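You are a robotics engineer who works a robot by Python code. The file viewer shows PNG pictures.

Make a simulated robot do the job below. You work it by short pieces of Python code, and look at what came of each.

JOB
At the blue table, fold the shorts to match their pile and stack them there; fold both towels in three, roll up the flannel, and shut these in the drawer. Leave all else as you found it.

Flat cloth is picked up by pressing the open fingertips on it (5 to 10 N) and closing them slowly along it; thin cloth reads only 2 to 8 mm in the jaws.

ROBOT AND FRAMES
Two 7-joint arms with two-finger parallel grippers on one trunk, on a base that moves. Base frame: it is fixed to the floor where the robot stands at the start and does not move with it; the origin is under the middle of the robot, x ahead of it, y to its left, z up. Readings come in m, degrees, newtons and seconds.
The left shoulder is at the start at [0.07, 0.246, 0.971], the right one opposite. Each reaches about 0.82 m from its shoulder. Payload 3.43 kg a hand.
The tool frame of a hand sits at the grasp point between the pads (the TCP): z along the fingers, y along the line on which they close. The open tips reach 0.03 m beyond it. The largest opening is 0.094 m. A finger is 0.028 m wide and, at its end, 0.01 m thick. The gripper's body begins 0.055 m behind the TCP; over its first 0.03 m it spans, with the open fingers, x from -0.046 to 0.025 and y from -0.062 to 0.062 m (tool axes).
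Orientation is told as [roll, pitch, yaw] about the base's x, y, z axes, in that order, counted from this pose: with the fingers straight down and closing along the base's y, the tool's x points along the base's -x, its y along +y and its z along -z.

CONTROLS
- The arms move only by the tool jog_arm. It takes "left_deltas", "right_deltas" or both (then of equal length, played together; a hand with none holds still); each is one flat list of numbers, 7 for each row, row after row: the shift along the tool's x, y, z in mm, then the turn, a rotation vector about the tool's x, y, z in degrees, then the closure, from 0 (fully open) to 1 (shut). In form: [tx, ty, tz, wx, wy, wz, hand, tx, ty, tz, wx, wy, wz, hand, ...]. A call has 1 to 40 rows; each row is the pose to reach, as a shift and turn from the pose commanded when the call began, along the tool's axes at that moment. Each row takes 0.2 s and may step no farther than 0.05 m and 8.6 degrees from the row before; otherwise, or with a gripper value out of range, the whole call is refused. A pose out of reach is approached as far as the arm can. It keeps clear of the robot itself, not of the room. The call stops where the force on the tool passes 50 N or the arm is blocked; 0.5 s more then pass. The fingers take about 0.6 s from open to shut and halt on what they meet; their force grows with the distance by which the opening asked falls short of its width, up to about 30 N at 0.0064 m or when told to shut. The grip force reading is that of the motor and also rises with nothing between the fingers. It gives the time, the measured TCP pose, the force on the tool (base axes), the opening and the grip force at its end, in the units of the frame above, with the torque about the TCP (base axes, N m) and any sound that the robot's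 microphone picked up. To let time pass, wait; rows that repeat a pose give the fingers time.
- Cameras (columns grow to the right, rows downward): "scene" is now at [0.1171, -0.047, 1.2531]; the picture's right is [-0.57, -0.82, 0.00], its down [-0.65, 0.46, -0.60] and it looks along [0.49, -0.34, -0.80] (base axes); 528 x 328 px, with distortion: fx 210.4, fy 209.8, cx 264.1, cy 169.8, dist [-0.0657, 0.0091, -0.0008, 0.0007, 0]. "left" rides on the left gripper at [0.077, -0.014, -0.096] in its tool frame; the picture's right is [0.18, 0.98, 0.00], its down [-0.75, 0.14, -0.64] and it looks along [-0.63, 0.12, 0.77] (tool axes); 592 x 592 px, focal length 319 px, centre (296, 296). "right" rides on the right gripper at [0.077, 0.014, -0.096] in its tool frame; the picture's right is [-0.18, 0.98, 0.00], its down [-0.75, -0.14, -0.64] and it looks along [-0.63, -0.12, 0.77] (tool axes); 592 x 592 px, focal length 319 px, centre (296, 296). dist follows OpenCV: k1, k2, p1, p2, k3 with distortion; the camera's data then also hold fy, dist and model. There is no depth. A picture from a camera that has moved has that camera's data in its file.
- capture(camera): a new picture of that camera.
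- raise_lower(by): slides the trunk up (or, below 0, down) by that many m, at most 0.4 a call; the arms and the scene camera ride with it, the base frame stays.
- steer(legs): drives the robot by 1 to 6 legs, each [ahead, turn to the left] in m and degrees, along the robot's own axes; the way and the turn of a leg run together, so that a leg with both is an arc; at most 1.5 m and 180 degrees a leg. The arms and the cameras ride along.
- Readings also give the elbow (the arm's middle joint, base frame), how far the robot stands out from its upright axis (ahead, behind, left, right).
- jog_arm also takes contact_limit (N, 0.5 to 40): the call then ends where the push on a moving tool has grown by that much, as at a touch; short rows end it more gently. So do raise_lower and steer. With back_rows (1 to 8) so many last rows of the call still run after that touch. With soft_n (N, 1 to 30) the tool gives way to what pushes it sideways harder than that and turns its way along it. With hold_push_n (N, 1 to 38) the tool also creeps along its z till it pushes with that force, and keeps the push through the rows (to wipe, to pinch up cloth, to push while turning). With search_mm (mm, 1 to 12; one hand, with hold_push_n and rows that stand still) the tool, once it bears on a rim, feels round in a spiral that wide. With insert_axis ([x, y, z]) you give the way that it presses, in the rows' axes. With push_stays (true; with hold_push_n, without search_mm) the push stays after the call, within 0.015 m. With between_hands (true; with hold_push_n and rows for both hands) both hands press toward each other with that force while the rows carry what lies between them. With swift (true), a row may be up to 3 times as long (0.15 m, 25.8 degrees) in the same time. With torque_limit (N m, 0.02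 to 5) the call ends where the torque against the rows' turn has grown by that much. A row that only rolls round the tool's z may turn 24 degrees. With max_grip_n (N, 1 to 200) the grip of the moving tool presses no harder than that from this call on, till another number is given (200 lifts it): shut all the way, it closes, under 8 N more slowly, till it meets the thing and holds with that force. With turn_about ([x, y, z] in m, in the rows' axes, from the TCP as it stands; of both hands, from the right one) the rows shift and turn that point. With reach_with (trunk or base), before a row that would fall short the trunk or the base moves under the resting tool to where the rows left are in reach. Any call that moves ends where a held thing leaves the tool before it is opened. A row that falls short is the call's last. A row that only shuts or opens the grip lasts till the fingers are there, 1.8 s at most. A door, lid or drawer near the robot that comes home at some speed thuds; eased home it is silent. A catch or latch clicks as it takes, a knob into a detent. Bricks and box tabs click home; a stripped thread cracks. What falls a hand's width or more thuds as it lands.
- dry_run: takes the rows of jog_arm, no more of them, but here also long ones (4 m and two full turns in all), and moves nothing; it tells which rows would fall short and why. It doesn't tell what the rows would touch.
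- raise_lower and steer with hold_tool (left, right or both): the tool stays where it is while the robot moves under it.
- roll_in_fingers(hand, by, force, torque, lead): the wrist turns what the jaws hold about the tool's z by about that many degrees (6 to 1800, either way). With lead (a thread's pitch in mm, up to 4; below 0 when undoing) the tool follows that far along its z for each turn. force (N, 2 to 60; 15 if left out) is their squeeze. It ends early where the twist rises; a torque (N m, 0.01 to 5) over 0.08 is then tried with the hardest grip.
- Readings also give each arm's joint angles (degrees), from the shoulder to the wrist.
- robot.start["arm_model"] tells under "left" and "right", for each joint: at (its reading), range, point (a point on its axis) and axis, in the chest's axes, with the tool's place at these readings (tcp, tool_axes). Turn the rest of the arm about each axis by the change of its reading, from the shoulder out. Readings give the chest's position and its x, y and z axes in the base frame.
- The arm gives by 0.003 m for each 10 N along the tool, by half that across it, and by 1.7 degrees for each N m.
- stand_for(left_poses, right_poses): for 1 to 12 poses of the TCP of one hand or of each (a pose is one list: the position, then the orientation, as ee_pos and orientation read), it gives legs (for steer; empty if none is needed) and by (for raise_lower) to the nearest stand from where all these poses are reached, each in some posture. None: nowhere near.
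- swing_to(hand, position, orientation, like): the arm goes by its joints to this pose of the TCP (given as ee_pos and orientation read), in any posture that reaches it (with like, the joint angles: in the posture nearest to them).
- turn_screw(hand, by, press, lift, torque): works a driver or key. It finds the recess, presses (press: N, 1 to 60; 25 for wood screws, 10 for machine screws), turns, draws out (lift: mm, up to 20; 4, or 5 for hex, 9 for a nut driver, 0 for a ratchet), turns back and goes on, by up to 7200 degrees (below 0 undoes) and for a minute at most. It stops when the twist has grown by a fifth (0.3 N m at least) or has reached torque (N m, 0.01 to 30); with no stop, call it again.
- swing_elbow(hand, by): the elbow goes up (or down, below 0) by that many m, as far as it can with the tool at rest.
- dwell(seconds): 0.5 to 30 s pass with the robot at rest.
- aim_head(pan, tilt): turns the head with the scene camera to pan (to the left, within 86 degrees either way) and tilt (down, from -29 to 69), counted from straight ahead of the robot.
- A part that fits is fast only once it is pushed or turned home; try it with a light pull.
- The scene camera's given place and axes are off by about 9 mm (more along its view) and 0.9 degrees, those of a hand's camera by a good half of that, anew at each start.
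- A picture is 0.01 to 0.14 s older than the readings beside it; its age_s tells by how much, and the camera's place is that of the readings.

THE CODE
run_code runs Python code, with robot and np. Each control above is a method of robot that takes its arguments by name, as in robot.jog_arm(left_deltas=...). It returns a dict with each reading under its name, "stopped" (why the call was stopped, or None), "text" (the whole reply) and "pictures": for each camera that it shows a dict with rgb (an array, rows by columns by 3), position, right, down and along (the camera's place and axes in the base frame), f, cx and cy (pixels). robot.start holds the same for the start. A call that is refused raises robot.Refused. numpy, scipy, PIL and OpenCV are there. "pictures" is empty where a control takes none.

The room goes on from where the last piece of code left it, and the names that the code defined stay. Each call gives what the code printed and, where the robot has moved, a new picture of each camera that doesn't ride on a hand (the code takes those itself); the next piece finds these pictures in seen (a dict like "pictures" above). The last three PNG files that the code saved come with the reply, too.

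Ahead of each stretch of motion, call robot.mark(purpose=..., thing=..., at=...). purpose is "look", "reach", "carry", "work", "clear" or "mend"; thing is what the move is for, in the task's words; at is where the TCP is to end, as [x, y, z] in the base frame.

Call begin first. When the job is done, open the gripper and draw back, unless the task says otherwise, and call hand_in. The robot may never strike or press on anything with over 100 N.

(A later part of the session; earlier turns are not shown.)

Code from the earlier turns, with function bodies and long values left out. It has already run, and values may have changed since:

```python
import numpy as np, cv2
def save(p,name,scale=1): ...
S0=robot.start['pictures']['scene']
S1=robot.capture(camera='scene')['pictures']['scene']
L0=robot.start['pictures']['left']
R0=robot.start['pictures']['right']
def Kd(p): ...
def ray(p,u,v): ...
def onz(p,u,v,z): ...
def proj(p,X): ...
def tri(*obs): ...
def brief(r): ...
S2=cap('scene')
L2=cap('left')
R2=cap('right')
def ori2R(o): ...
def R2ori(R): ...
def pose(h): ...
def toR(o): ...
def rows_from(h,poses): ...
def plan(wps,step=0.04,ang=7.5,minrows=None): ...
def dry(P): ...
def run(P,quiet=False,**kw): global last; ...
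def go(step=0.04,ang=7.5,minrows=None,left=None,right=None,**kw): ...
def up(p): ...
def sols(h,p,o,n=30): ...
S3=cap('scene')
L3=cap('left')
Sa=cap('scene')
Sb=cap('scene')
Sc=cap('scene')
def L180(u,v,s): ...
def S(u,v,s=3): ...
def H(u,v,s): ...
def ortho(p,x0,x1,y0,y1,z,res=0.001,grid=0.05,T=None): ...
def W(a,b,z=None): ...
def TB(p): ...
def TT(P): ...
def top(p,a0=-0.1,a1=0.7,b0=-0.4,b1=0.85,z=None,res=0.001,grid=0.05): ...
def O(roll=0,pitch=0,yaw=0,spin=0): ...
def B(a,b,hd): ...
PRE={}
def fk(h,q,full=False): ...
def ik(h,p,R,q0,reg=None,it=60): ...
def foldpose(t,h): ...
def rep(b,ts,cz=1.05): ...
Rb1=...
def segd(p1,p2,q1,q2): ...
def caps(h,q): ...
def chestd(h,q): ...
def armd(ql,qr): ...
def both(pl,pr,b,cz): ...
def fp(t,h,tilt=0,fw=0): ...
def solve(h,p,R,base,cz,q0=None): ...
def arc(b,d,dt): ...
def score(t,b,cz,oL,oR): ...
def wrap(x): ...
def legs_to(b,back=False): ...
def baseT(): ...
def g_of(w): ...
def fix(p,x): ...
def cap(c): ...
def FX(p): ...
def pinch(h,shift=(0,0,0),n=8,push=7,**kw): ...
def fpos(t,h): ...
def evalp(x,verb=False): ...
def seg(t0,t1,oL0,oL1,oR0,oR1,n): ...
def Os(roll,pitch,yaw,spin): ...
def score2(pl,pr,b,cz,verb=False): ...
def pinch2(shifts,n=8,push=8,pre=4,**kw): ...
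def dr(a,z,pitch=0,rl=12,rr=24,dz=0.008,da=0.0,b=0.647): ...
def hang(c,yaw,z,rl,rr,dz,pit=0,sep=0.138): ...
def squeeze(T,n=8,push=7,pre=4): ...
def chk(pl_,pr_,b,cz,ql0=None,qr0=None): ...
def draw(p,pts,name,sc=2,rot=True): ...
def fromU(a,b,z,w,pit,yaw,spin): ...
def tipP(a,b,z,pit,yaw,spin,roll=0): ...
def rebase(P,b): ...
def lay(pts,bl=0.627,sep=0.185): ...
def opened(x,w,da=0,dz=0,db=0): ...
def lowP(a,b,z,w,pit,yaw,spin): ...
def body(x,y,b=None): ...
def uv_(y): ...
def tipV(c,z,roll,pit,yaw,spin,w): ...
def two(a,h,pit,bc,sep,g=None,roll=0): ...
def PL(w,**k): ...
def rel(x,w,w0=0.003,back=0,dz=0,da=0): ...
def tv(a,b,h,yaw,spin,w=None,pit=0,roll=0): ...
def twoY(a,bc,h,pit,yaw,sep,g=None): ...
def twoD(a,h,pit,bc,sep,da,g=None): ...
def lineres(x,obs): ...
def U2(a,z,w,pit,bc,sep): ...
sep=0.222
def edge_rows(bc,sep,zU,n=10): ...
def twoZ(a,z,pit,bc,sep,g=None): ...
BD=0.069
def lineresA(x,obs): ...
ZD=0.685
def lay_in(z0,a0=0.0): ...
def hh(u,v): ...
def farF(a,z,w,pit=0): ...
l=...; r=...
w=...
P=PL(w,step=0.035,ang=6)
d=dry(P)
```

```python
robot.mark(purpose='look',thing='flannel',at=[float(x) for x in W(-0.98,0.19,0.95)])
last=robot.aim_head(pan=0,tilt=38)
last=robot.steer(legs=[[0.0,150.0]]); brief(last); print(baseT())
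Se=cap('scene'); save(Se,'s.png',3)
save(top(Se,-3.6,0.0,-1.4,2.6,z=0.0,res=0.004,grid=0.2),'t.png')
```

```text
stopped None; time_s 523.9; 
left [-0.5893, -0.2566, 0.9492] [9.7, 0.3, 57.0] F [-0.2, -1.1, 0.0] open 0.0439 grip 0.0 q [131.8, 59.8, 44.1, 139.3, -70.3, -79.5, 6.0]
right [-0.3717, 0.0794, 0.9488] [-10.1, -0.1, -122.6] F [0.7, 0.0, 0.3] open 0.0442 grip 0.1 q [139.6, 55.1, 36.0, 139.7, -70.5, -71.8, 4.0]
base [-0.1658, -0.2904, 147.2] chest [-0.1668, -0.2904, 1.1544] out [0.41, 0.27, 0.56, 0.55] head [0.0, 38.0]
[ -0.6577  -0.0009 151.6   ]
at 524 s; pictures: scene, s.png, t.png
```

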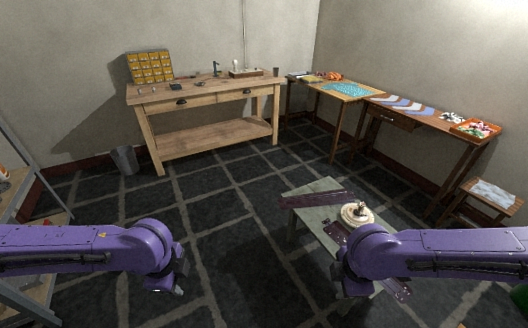

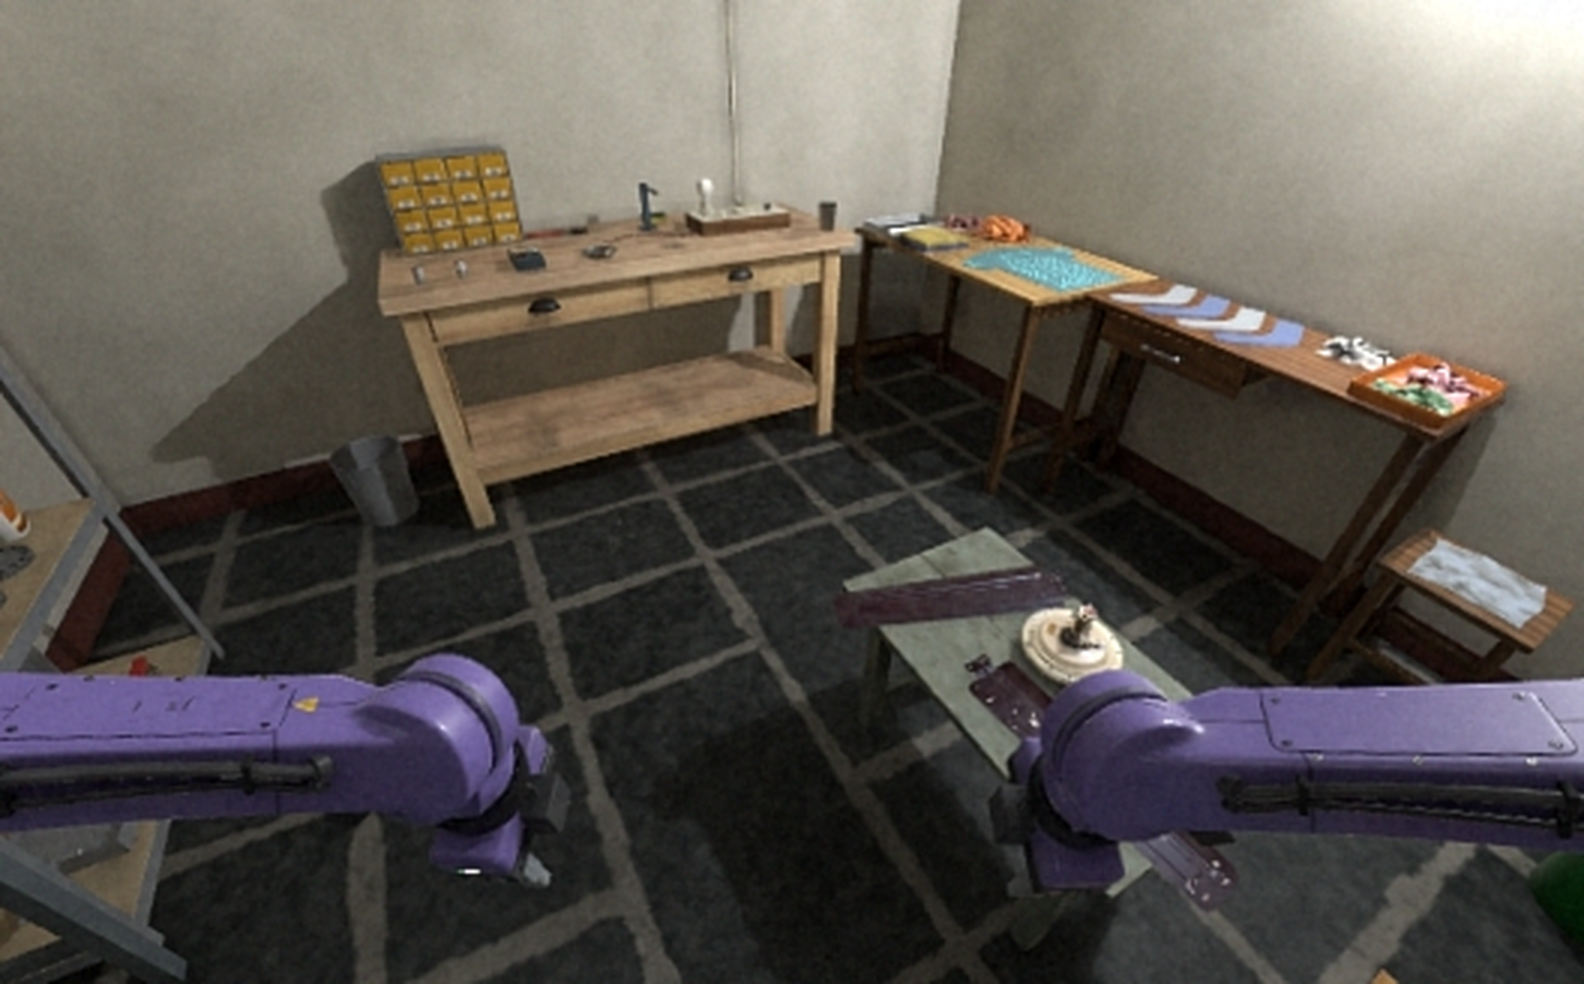

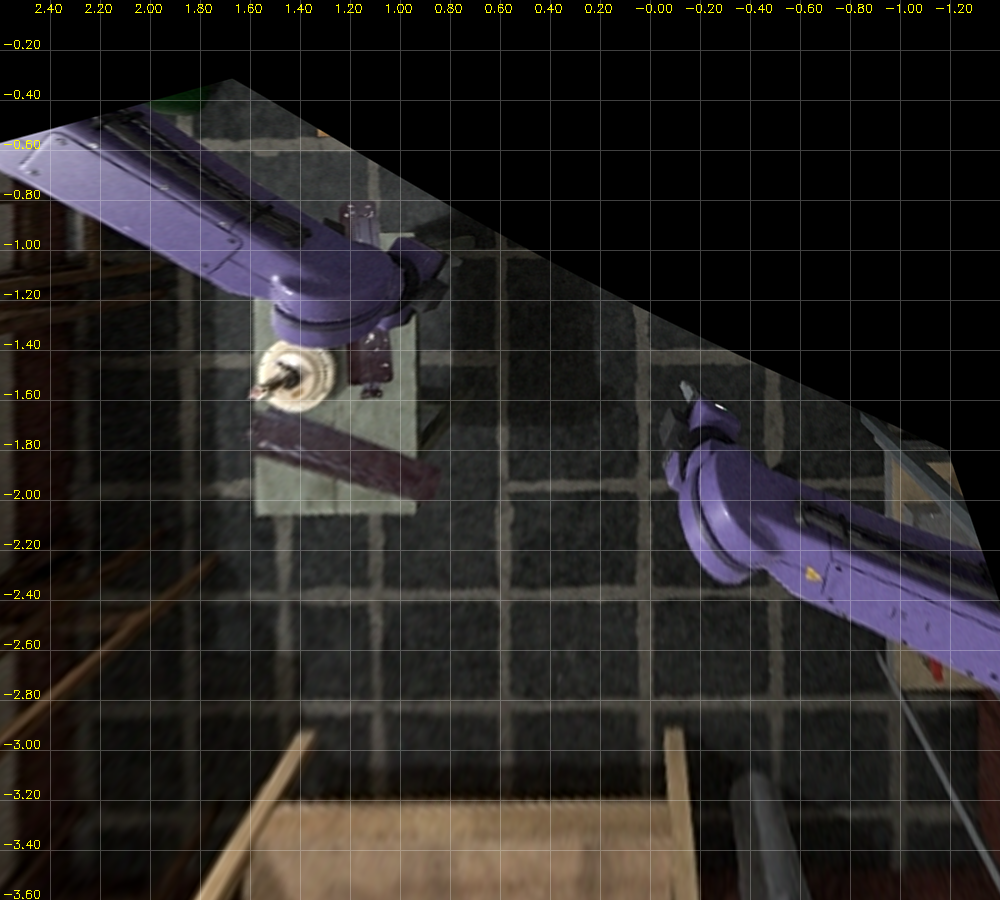

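```python
def T2(*o):
    X,e=tri(*[(p,*S(u,v)) for p,u,v in o]); return TB(X).round(3),np.round(e,3)
print('bench far corner',T2((Se,988,528),(Sa,113,797)))
print('blade tip far',T2((Se,1060,580),(Sa,255,795)))
print('fan hub top',T2((Se,1086,610),(Sa,255,818)))
print('blade2 end',T2((Se,1235,880),(Sa,531,922)))
print('stool corners',T2((Se,1382,560),(Sa,528,531)),T2((Se,1533,648),(Sa,642,528)),T2((Se,1574,603),(Sa,650,476)),T2((Se,1427,529),(Sa,547,479)))
print('brown corner',T2((Se,1435,436),(Sa,480,429)),'tan corner',T2((Se,1033,301),(Sa,8,493)))
for nm,(u,v) in dict(tanleg=(990,490),brownleg1=(1047,495),brownleg2=(1275,655),stoolleg=(1312,678),benchleg=(868,722),benchleg2=(1022,948),wb1=(484,526),wb2=(824,434),shelf=(180,978),shelf2=(220,657)).items():
    print(nm,TB(onz(Se,*S(u,v),0)).round(3))
for nm,(u,v) in dict(tanleg=(181,700),brownleg1=(247,645),brownleg2=(531,635),stoolleg=(567,634),stoolleg2=(646,628)).items():
    print('Sa',nm,TB(onz(Sa,*S(u,v),0)).round(3))
```

```text
bench far corner (array([-1.641,  1.089,  0.483]), array([0.009, 0.009]))
blade tip far (array([-1.415,  1.115,  0.455]), array([0.011, 0.011]))
fan hub top (array([-1.261,  0.977,  0.584]), array([0.003, 0.003]))
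blade2 end (array([-0.804,  0.826,  0.507]), array([0.004, 0.004]))
stool corners (array([-1.078,  1.918,  0.456]), array([0.006, 0.006])) (array([-0.749,  1.902,  0.457]), array([0.009, 0.009])) (array([-0.754,  2.208,  0.446]), array([0.009, 0.009])) (array([-1.087,  2.214,  0.446]), array([0.003, 0.003]))
brown corner (array([-1.144,  1.965,  0.769]), array([0.008, 0.008])) tan corner (array([-2.249,  1.758,  0.767]), array([0.002, 0.002]))
tanleg [-2.238  1.75   0.   ]
brownleg1 [-2.105  1.935  0.   ]
brownleg2 [-1.159  1.949  0.   ]
stoolleg [-1.05   1.964  0.   ]
benchleg [-1.556  0.721  0.   ]
benchleg2 [-0.949  0.706  0.   ]
wb1 [-2.916 -0.097  0.   ]
wb2 [-2.926  1.372  0.   ]
shelf [-1.653 -0.847  0.   ]
shelf2 [-2.611 -0.913  0.   ]
Sa tanleg [-2.233  1.747  0.   ]
Sa brownleg1 [-2.154  1.975  0.   ]
Sa brownleg2 [-1.181  1.947  0.   ]
Sa stoolleg [-1.06   1.941 -0.   ]
Sa stoolleg2 [-0.798  1.946  0.   ]
at 524 s; pictures: none, as the robot has not moved
```

```python
save(top(Se,-2.0,-0.5,0.3,1.5,z=0.47,res=0.0015,grid=0.1),'t.png')
zb=0.47
for (u,v) in [(845,583),(838,600),(843,627),(988,528),(1060,580),(1112,893),(1210,907),(1237,880)]:
    print((u,v),TB(onz(Se,*S(u,v),zb)).round(3),TB(onz(Se,*S(u,v),0.44)).round(3))
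for (u,v) in [(113,797),(517,783),(250,785),(533,920)]:
    print('Sa',(u,v),TB(onz(Sa,*S(u,v),zb)).round(3),TB(onz(Sa,*S(u,v),0.44)).round(3))
am=robot.start['arm_model']
for h in ('left','right'):
    print(h,PRE[h][7])
```

```text
(845, 583) [-1.637  0.666  0.47 ] [-1.663  0.683  0.44 ]
(838, 600) [-1.598  0.624  0.47 ] [-1.623  0.64   0.44 ]
(843, 627) [-1.525  0.592  0.47 ] [-1.548  0.608  0.44 ]
(988, 528) [-1.642  1.092  0.47 ] [-1.668  1.123  0.44 ]
(1060, 580) [-1.417  1.111  0.47 ] [-1.436  1.143  0.44 ]
(1112, 893) [-0.884  0.671  0.47 ] [-0.888  0.689  0.44 ]
(1210, 907) [-0.797  0.784  0.47 ] [-0.798  0.805  0.44 ]
(1237, 880) [-0.801  0.855  0.47 ] [-0.802  0.878  0.44 ]
Sa (113, 797) [-1.668  1.105  0.47 ] [-1.702  1.125  0.44 ]
Sa (517, 783) [-0.898  1.091  0.47 ] [-0.911  1.111  0.44 ]
Sa (250, 785) [-1.41   1.118  0.47 ] [-1.437  1.138  0.44 ]
Sa (533, 920) [-0.817  0.847  0.47 ] [-0.828  0.86   0.44 ]
left [[ -66.  170.]
 [ -23.  147.]
 [-147.  147.]
 [   2.  144.]
 [-164.  164.]
 [-164.  164.]
 [-172.  172.]]
right [[ -66.  170.]
 [ -23.  147.]
 [-147.  147.]
 [   2.  144.]
 [-164.  164.]
 [-164.  164.]
 [-172.  172.]]
at 524 s; pictures: t.png
```

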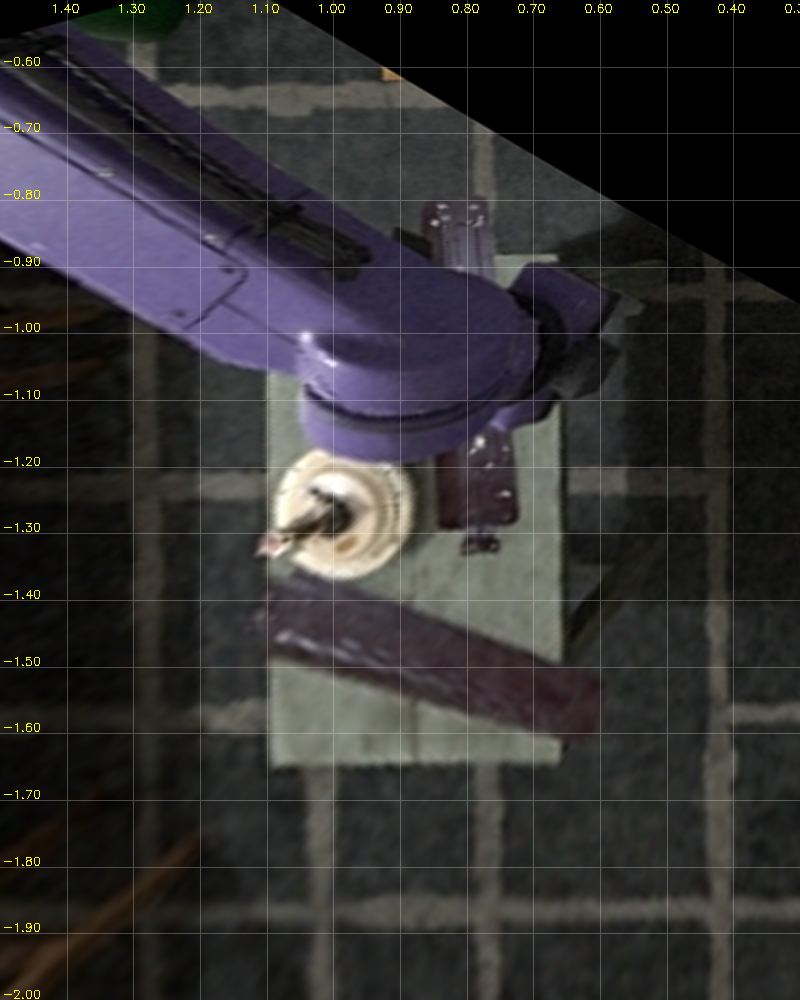

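```python
OBS=[(a,0.66) for a in np.arange(-1.67,-0.88,0.02)]+[(a,1.11) for a in np.arange(-1.67,-0.88,0.02)]+[(-1.67,b) for b in np.arange(0.66,1.11,0.02)]+[(-0.885,b) for b in np.arange(0.66,1.11,0.02)]+[(-1.6,0.6),(-1.53,0.59),(-1.42,1.14),(-0.8,0.78),(-0.8,0.87),(-2.24,1.75),(-2.13,1.94),(-1.16,1.94)]+[(a,1.905) for a in np.arange(-1.08,-0.75,0.02)]+[(-0.54,0.62),(-0.54,1.3),(-2.92,-0.1),(-2.92,1.37),(-1.65,-0.8),(-0.9,-0.8)]
OBS=np.array(OBS)
def sim(legs,b=None):
    b=tuple(baseT()) if b is None else b
    for d,t in legs:
        m=min((np.min(np.hypot(*(OBS-np.array(arc(b,d*k,t*k)[:2])).T)),k) for k in np.linspace(0,1,30))
        b=arc(b,d,t); print(np.round(b,3),'clear',np.round(m,3))
    return b
legs=[[0.67,28.4],[0.30,0.0],[0.754,-90.0],[0.36,0.0]]
e=sim(legs)
robot.mark(purpose='reach',thing='flannel',at=[float(x) for x in W(-0.92,1.95,0.49)])
last=robot.steer(legs=legs); brief(last); print(baseT())
Sf=cap('scene'); save(Sf,'s.png',3)
```

```text
[ -1.301   0.162 180.   ] clear [0.486 1.   ]
[ -1.601   0.162 180.   ] clear [0.428 0.759]
[-2.081  0.642 90.   ] clear [0.411 1.   ]
[-2.081  1.002 90.   ] clear [0.411 0.828]
stopped None; time_s 535.6; 
left [-1.6865, 1.1976, 0.9496] [9.7, 0.4, -4.2] F [-1.3, -0.4, 0.0] open 0.0439 grip 0.0 q [131.9, 59.7, 44.0, 139.3, -70.2, -79.5, 6.0]
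right [-1.2875, 1.1696, 0.9489] [-10.2, -0.1, 176.2] F [0.5, -0.1, -0.6] open 0.0442 grip 0.2 q [139.7, 55.1, 36.0, 139.7, -70.5, -71.7, 3.9]
base [-1.5131, 0.8094, 85.9] chest [-1.5124, 0.8112, 1.1544] out [0.41, 0.27, 0.56, 0.55] head [0.0, 38.0]
EXTRA ['cut short: leg 3']
[-2.0854  0.9923 90.3   ]
at 536 s; pictures: scene, s.png
```

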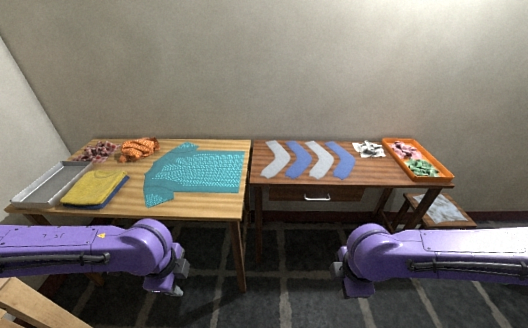

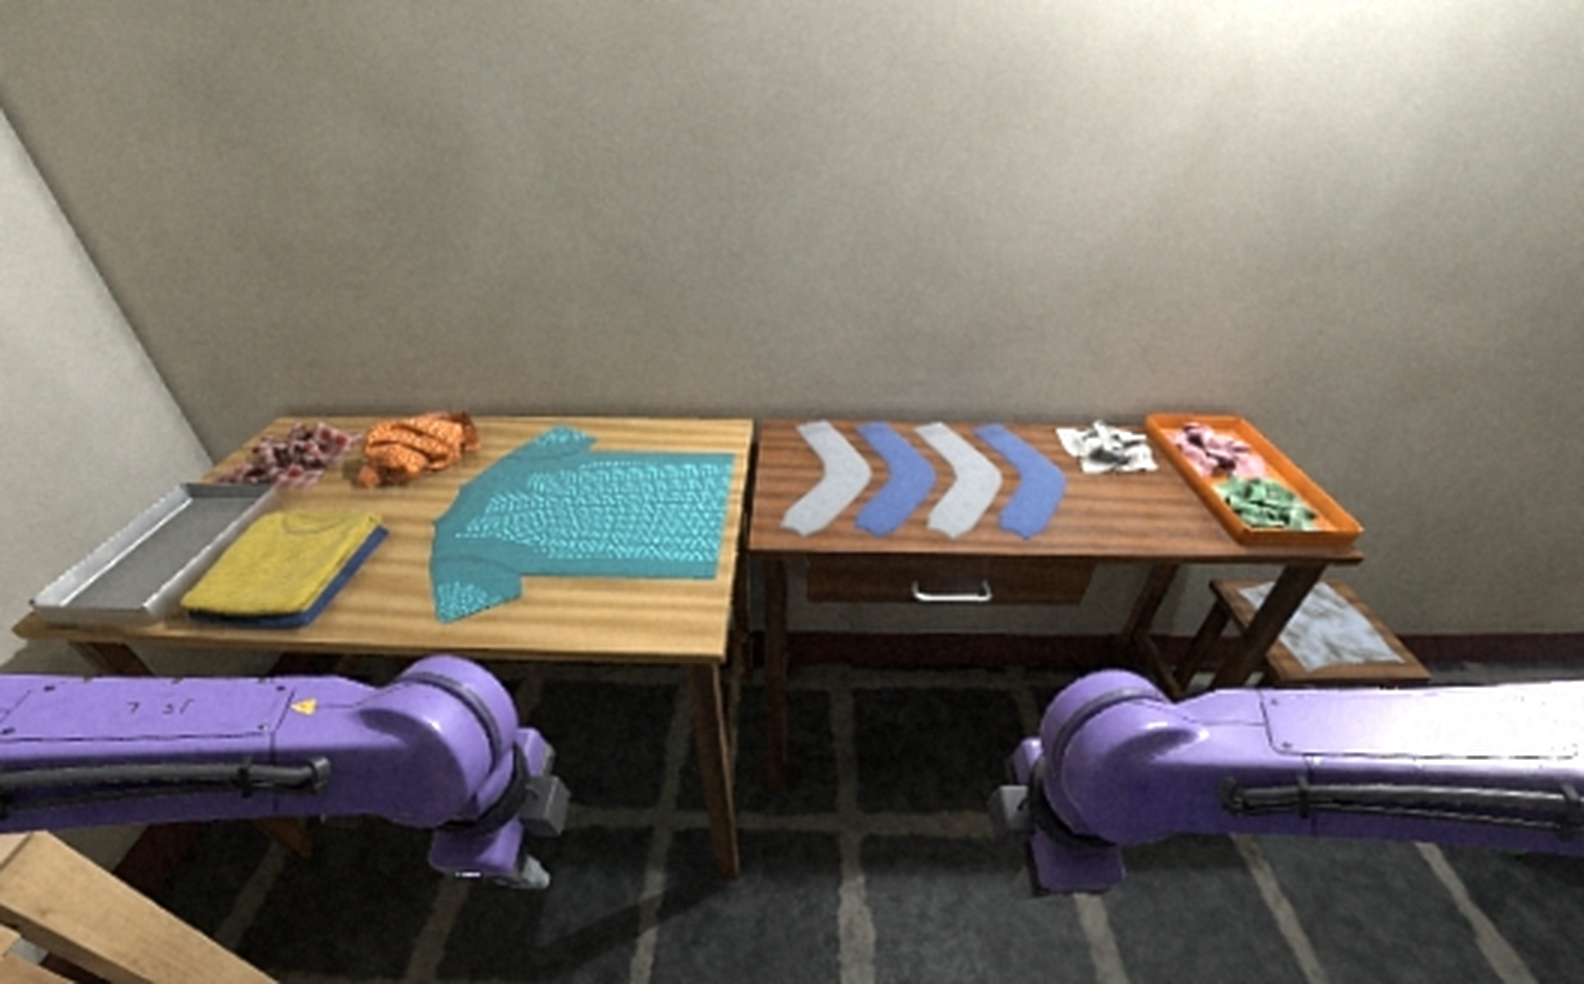

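```python
print(last['text'])
print('stool',T2((Sf,1430,680),(Se,1533,648)),T2((Sf,1211,583),(Se,1427,529)))
print('tan leg',TB(onz(Sf,*S(729,878),0)),'brown leg',TB(onz(Sf,*S(778,790),0)))
print('tan corner',T2((Sf,725,655),(Se,1033,301)),'brown corner',T2((Sf,1362,555),(Se,1435,436)))
save(np.hstack([top(Sf,-1.15,-0.7,1.85,2.3,z=0.457,res=0.001),top(Se,-1.15,-0.7,1.85,2.3,z=0.457,res=0.001),top(Sa,-1.15,-0.7,1.85,2.3,z=0.457,res=0.001)]),'t.png')
sim([[0.05,0],[0.754,-90.3],[0.68,0],[0,90]])
```

```text
time_s: 535.6
left_ee_pos: [-1.6865, 1.1976, 0.9496]
left_orientation: [9.7, 0.4, -4.2]
left_contact_force: [-1.3, -0.4, 0.0]
left_ft_torque: [0.05, -0.16, -0.03]
left_opening: 0.0439
left_grasp_force: 0.0
left_joint angles: [131.9, 59.7, 44.0, 139.3, -70.2, -79.5, 6.0]
left_elbow: [-1.983, 1.051, 1.248]
right_ee_pos: [-1.2875, 1.1696, 0.9489]
right_orientation: [-10.2, -0.1, 176.2]
right_contact_force: [0.5, -0.1, -0.6]
right_ft_torque: [0.01, 0.11, 0.03]
right_opening: 0.0442
right_grasp_force: 0.2
right_joint angles: [139.7, 55.1, 36.0, 139.7, -70.5, -71.7, 3.9]
right_elbow: [-1.026, 0.983, 1.276]
trunk travel left (down, up): [-0.734, 0.106]
robot x, y, heading: [-1.5131, 0.8094, 85.9]
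stands out: [0.41, 0.27, 0.56, 0.55]
chest position: [-1.5124, 0.8112, 1.1544]
chest axes: [[0.0691, 0.9976, 0.0005], [-0.9976, 0.0691, 0.0001], [0.0, -0.0005, 1.0]]
head pan, tilt: [0.0, 38.0]
cut short: leg 3
stool (array([-0.755,  1.93 ,  0.447]), array([0.003, 0.003])) (array([-1.09 ,  2.223,  0.442]), array([0.001, 0.001]))
tan leg [-2.2182  1.7203  0.    ] brown leg [-2.1189  1.9306  0.    ]
tan corner (array([-2.175,  1.677,  0.805]), array([0.003, 0.003])) brown corner (array([-1.136,  1.909,  0.8  ]), array([0.003, 0.003]))
[-2.086  1.042 90.3  ] clear [0.415 0.103]
[-1.607  1.523  0.   ] clear [0.388 0.517]
[-0.927  1.523  0.   ] clear [0.382 0.862]
[-0.927  1.523 90.   ] clear [0.382 0.   ]
at 536 s; pictures: t.png
```

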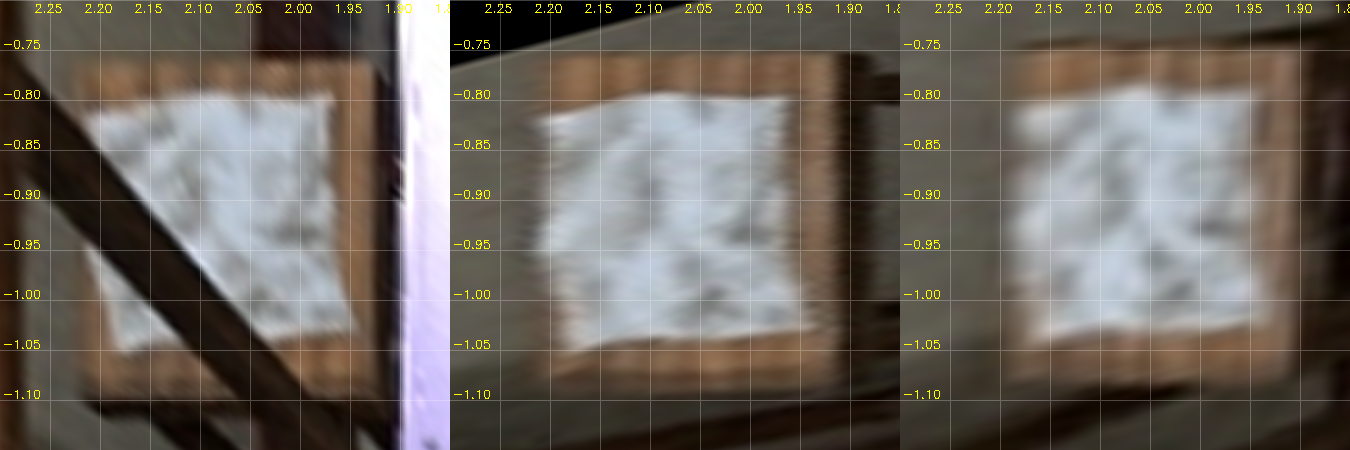

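```python
robot.mark(purpose='reach',thing='flannel',at=[float(x) for x in W(-0.92,1.95,0.49)])
legs=[[0.05,0],[0.754,-90.3],[0.70,0],[0,89]]
last=robot.steer(legs=legs); brief(last); print(baseT())
last=robot.aim_head(pan=0,tilt=62)
Sg=cap('scene'); save(Sg,'s.png',3)
save(top(Sg,-1.35,-0.55,1.7,2.35,z=0.452,res=0.001),'t.png')
```

```text
stopped None; time_s 547.6; 
left [-0.4564, 1.6349, 0.9494] [9.7, 0.3, -6.2] F [-1.3, -0.1, 0.0] open 0.0439 grip 0.1 q [132.1, 59.8, 43.8, 139.3, -70.3, -79.4, 5.9]
right [-0.0581, 1.593, 0.9492] [-10.2, -0.1, 174.2] F [0.1, 0.1, -0.3] open 0.0442 grip 0.0 q [139.8, 55.0, 35.9, 139.7, -70.4, -71.7, 3.9]
base [-0.295, 1.2453, 84.1] chest [-0.2953, 1.2427, 1.1544] out [0.41, 0.27, 0.56, 0.55] head [0.0, 38.0]
EXTRA ['cut short: leg 2']
[-0.9043  1.5204 88.5   ]
at 549 s; pictures: scene, s.png, t.png
```

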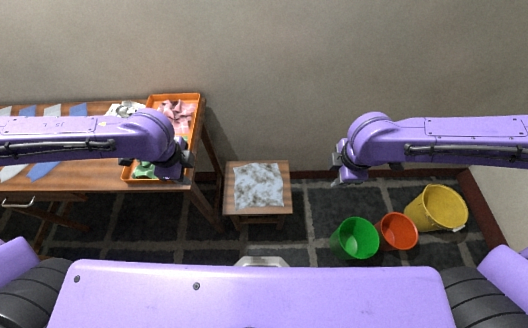

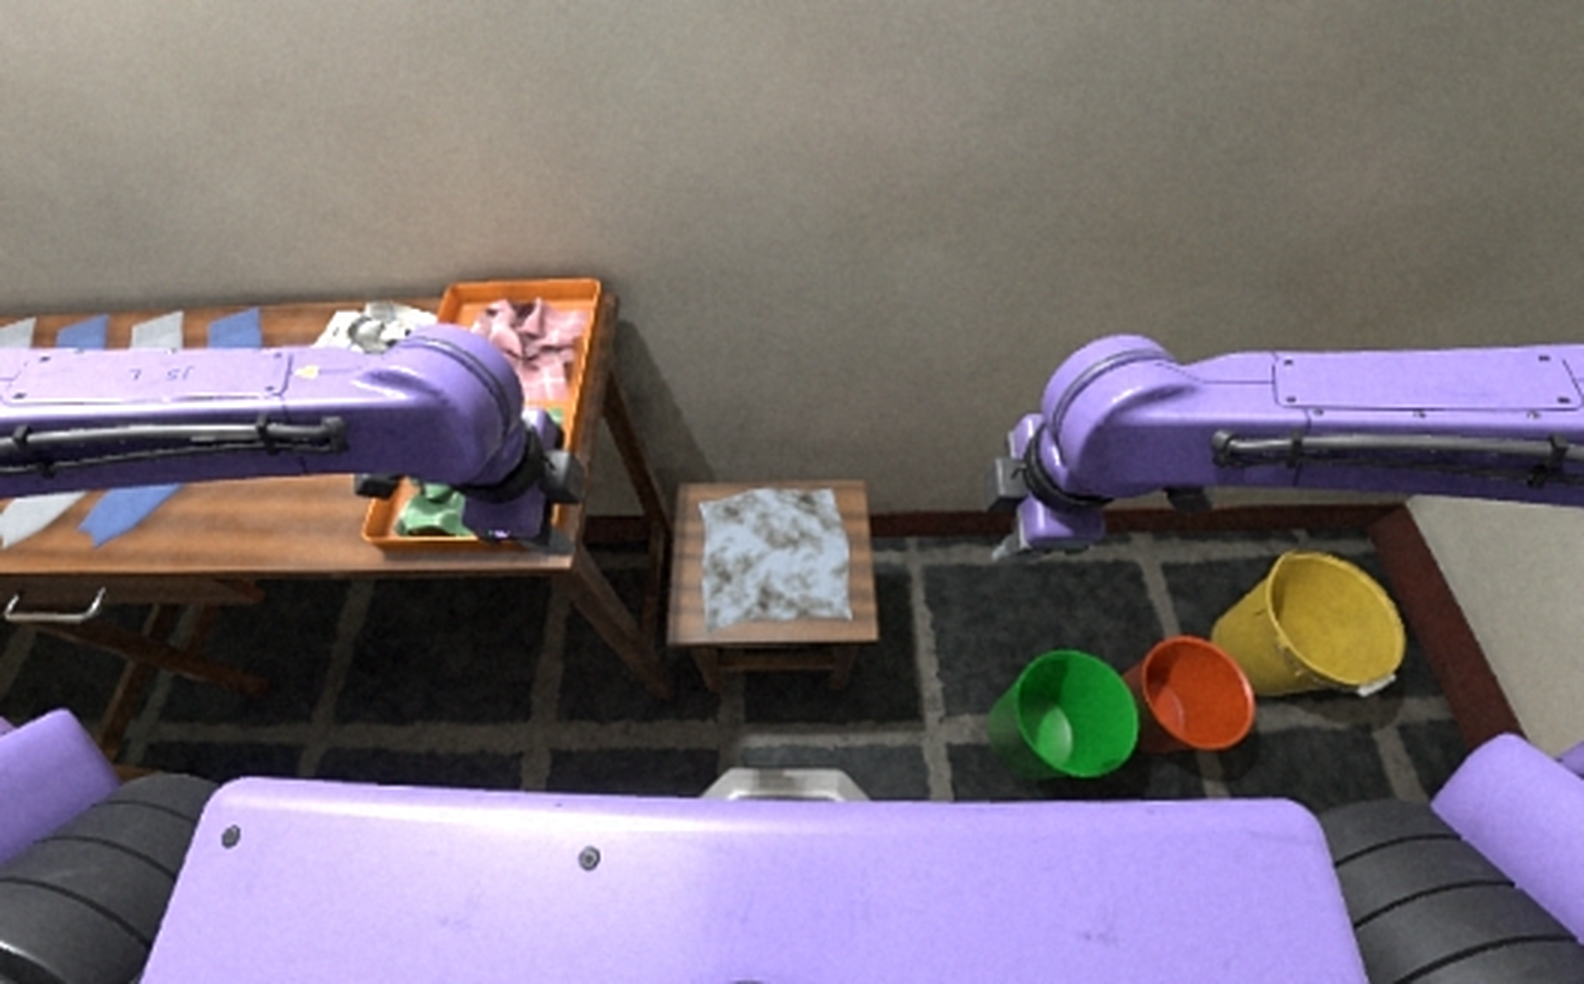

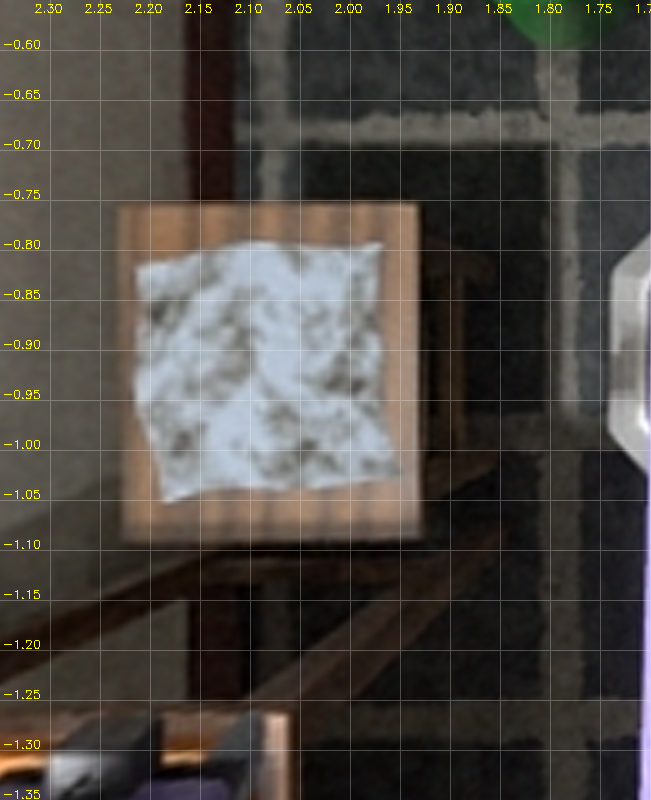

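```python
l=cap('left'); r=cap('right'); Lg,Rg=l,r
save(np.hstack([up(l),up(r)]),'h.png',1.35)
save(np.hstack([top(l,-1.12,-0.72,1.88,2.28,z=0.452,res=0.0006,grid=0),top(r,-1.12,-0.72,1.88,2.28,z=0.452,res=0.0006,grid=0)]),'t.png')
```

```text
at 549 s; pictures: h.png, t.png
```

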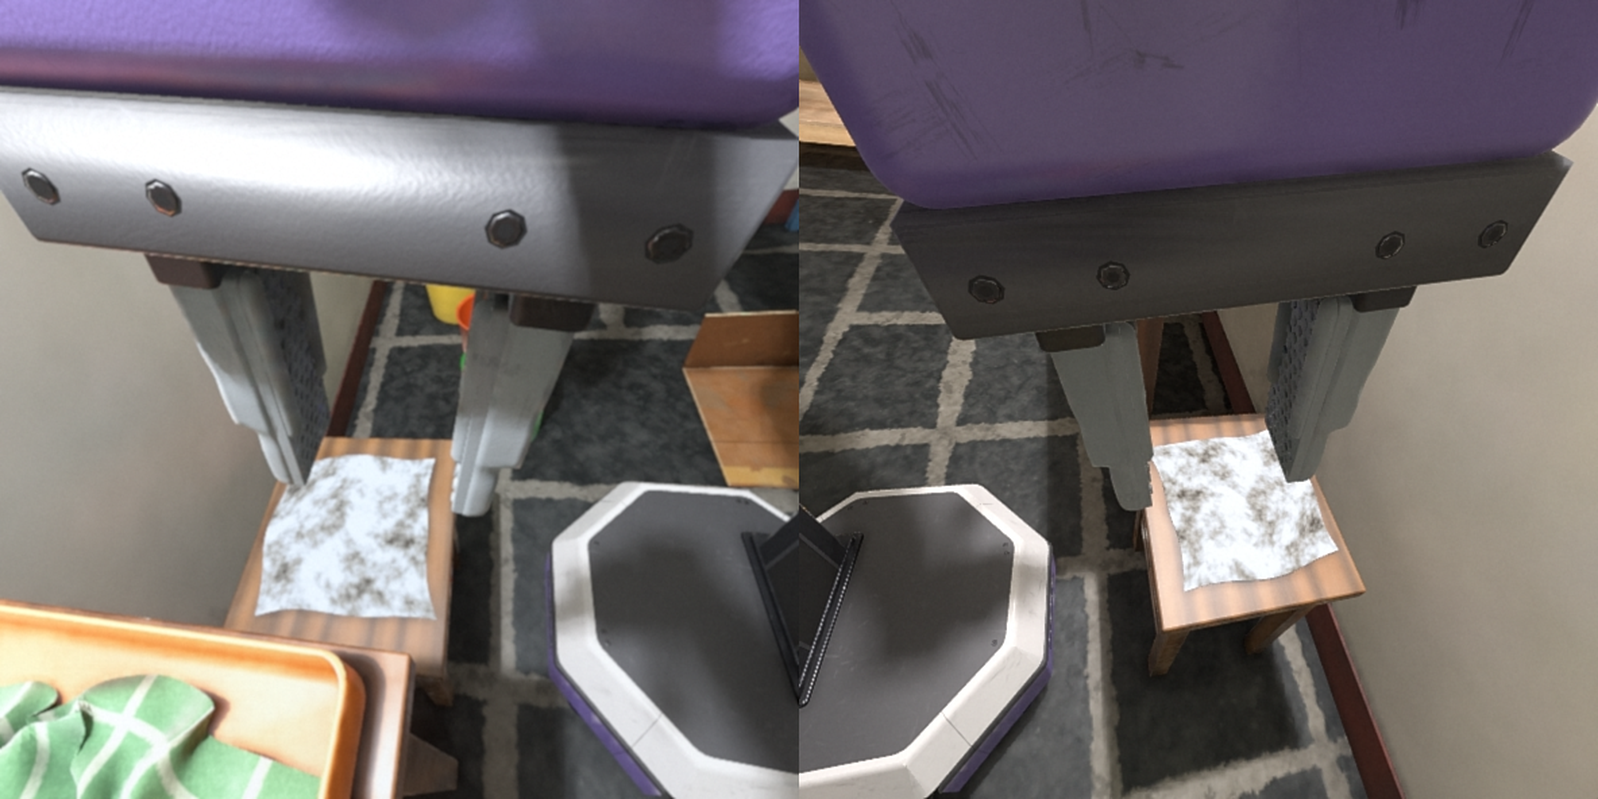

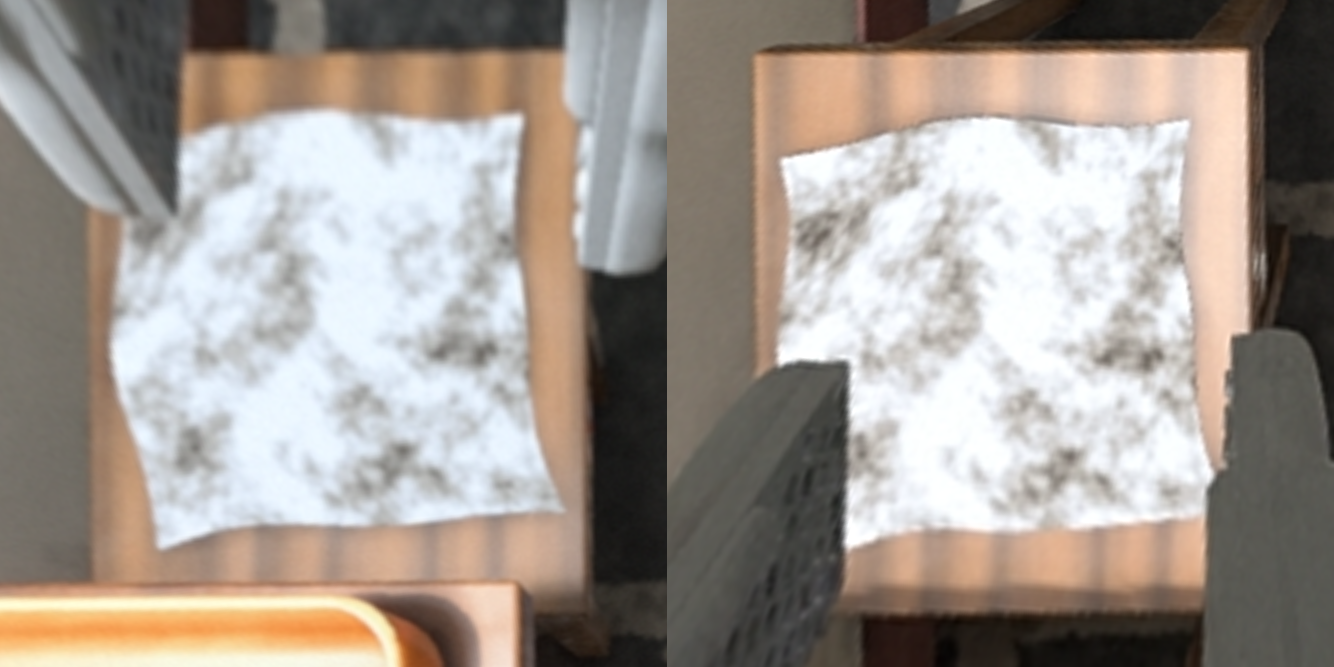

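```python
for n in ['S0','S1','L0','R0','S2','L2','R2','S3','L3','Sc','S4','L4','R4','S5','L5','R5','L6','R6','R7','S6','L7','L8','R8','L9','R9','L10','R10','La','Ra','psA','psH']:
    p=globals()[n]; print(n,TB(p['position']).round(2),np.round(p['along'],2))
save(np.vstack([np.hstack([S1['rgb'],S2['rgb']]),np.hstack([S3['rgb'],Sc['rgb']])]),'a.png',1.8)
save(np.vstack([np.hstack([up(L0),up(R0),up(L2)]),np.hstack([up(R2),up(L3),up(Rb1)])]),'b.png',1.05)
```

```text
S0 [-0.39  0.26  1.25] [ 0.49 -0.34 -0.8 ]
S1 [-0.38  0.34  1.27] [ 0.68  0.18 -0.71]
L0 [-0.17  0.33  0.94] [ 0.63  0.12 -0.77]
R0 [-0.17 -0.12  1.  ] [ 0.63 -0.12 -0.77]
S2 [-0.38  0.34  1.52] [ 0.68  0.18 -0.71]
L2 [-0.17  0.33  1.19] [ 0.63  0.12 -0.77]
R2 [-0.17 -0.12  1.25] [ 0.63 -0.12 -0.77]
S3 [-0.38  0.34  1.52] [ 0.68  0.18 -0.71]
L3 [-0.12  0.68  1.21] [ 0.75  0.11 -0.65]
Sc [-0.39  0.3   1.49] [ 0.47 -0.04 -0.88]
S4 [-0.12 -0.17  1.49] [ 0.44  0.16 -0.88]
L4 [-0.29  0.31  1.21] [ 0.33  0.69 -0.65]
R4 [ 0.48 -0.13  1.22] [-0.6   0.22 -0.77]
S5 [-0.12 -0.17  1.42] [ 0.44  0.16 -0.88]
L5 [0.05 0.38 1.02] [ 0.07 -0.64 -0.77]
R5 [0.44 0.09 0.98] [ 0.18  0.84 -0.5 ]
L6 [0.07 0.37 0.93] [ 0.06 -0.64 -0.76]
R6 [0.43 0.08 0.91] [ 0.17  0.84 -0.52]
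R7 [ 0.21 -0.4   1.08] [ 0.61  0.47 -0.64]
S6 [-0.03  0.03  1.43] [ 0.51 -0.03 -0.86]
L7 [0.22 0.03 1.09] [-0.04 -0.64 -0.76]
L8 [ 0.36 -0.07  0.97] [ 0.79  0.06 -0.62]
R8 [-0.01 -0.08  0.99] [ 0.64 -0.07 -0.76]
L9 [ 0.36 -0.01  0.93] [ 0.79  0.05 -0.61]
R9 [-0.03 -0.01  0.95] [ 0.64 -0.07 -0.76]
L10 [0.4  0.29 1.01] [ 0.23 -0.73 -0.64]
R10 [ 0.47 -0.12  0.95] [ 0.    0.72 -0.69]
La [0.17 0.02 0.93] [ 0.64 -0.01 -0.77]
Ra [ 0.17 -0.21  0.94] [ 0.63 -0.1  -0.77]
psA [-0.47  0.03  1.43] [ 0.51 -0.03 -0.86]
psH [-0.24  0.02  1.43] [ 0.51  0.02 -0.86]
at 549 s; pictures: a.png, b.png
```

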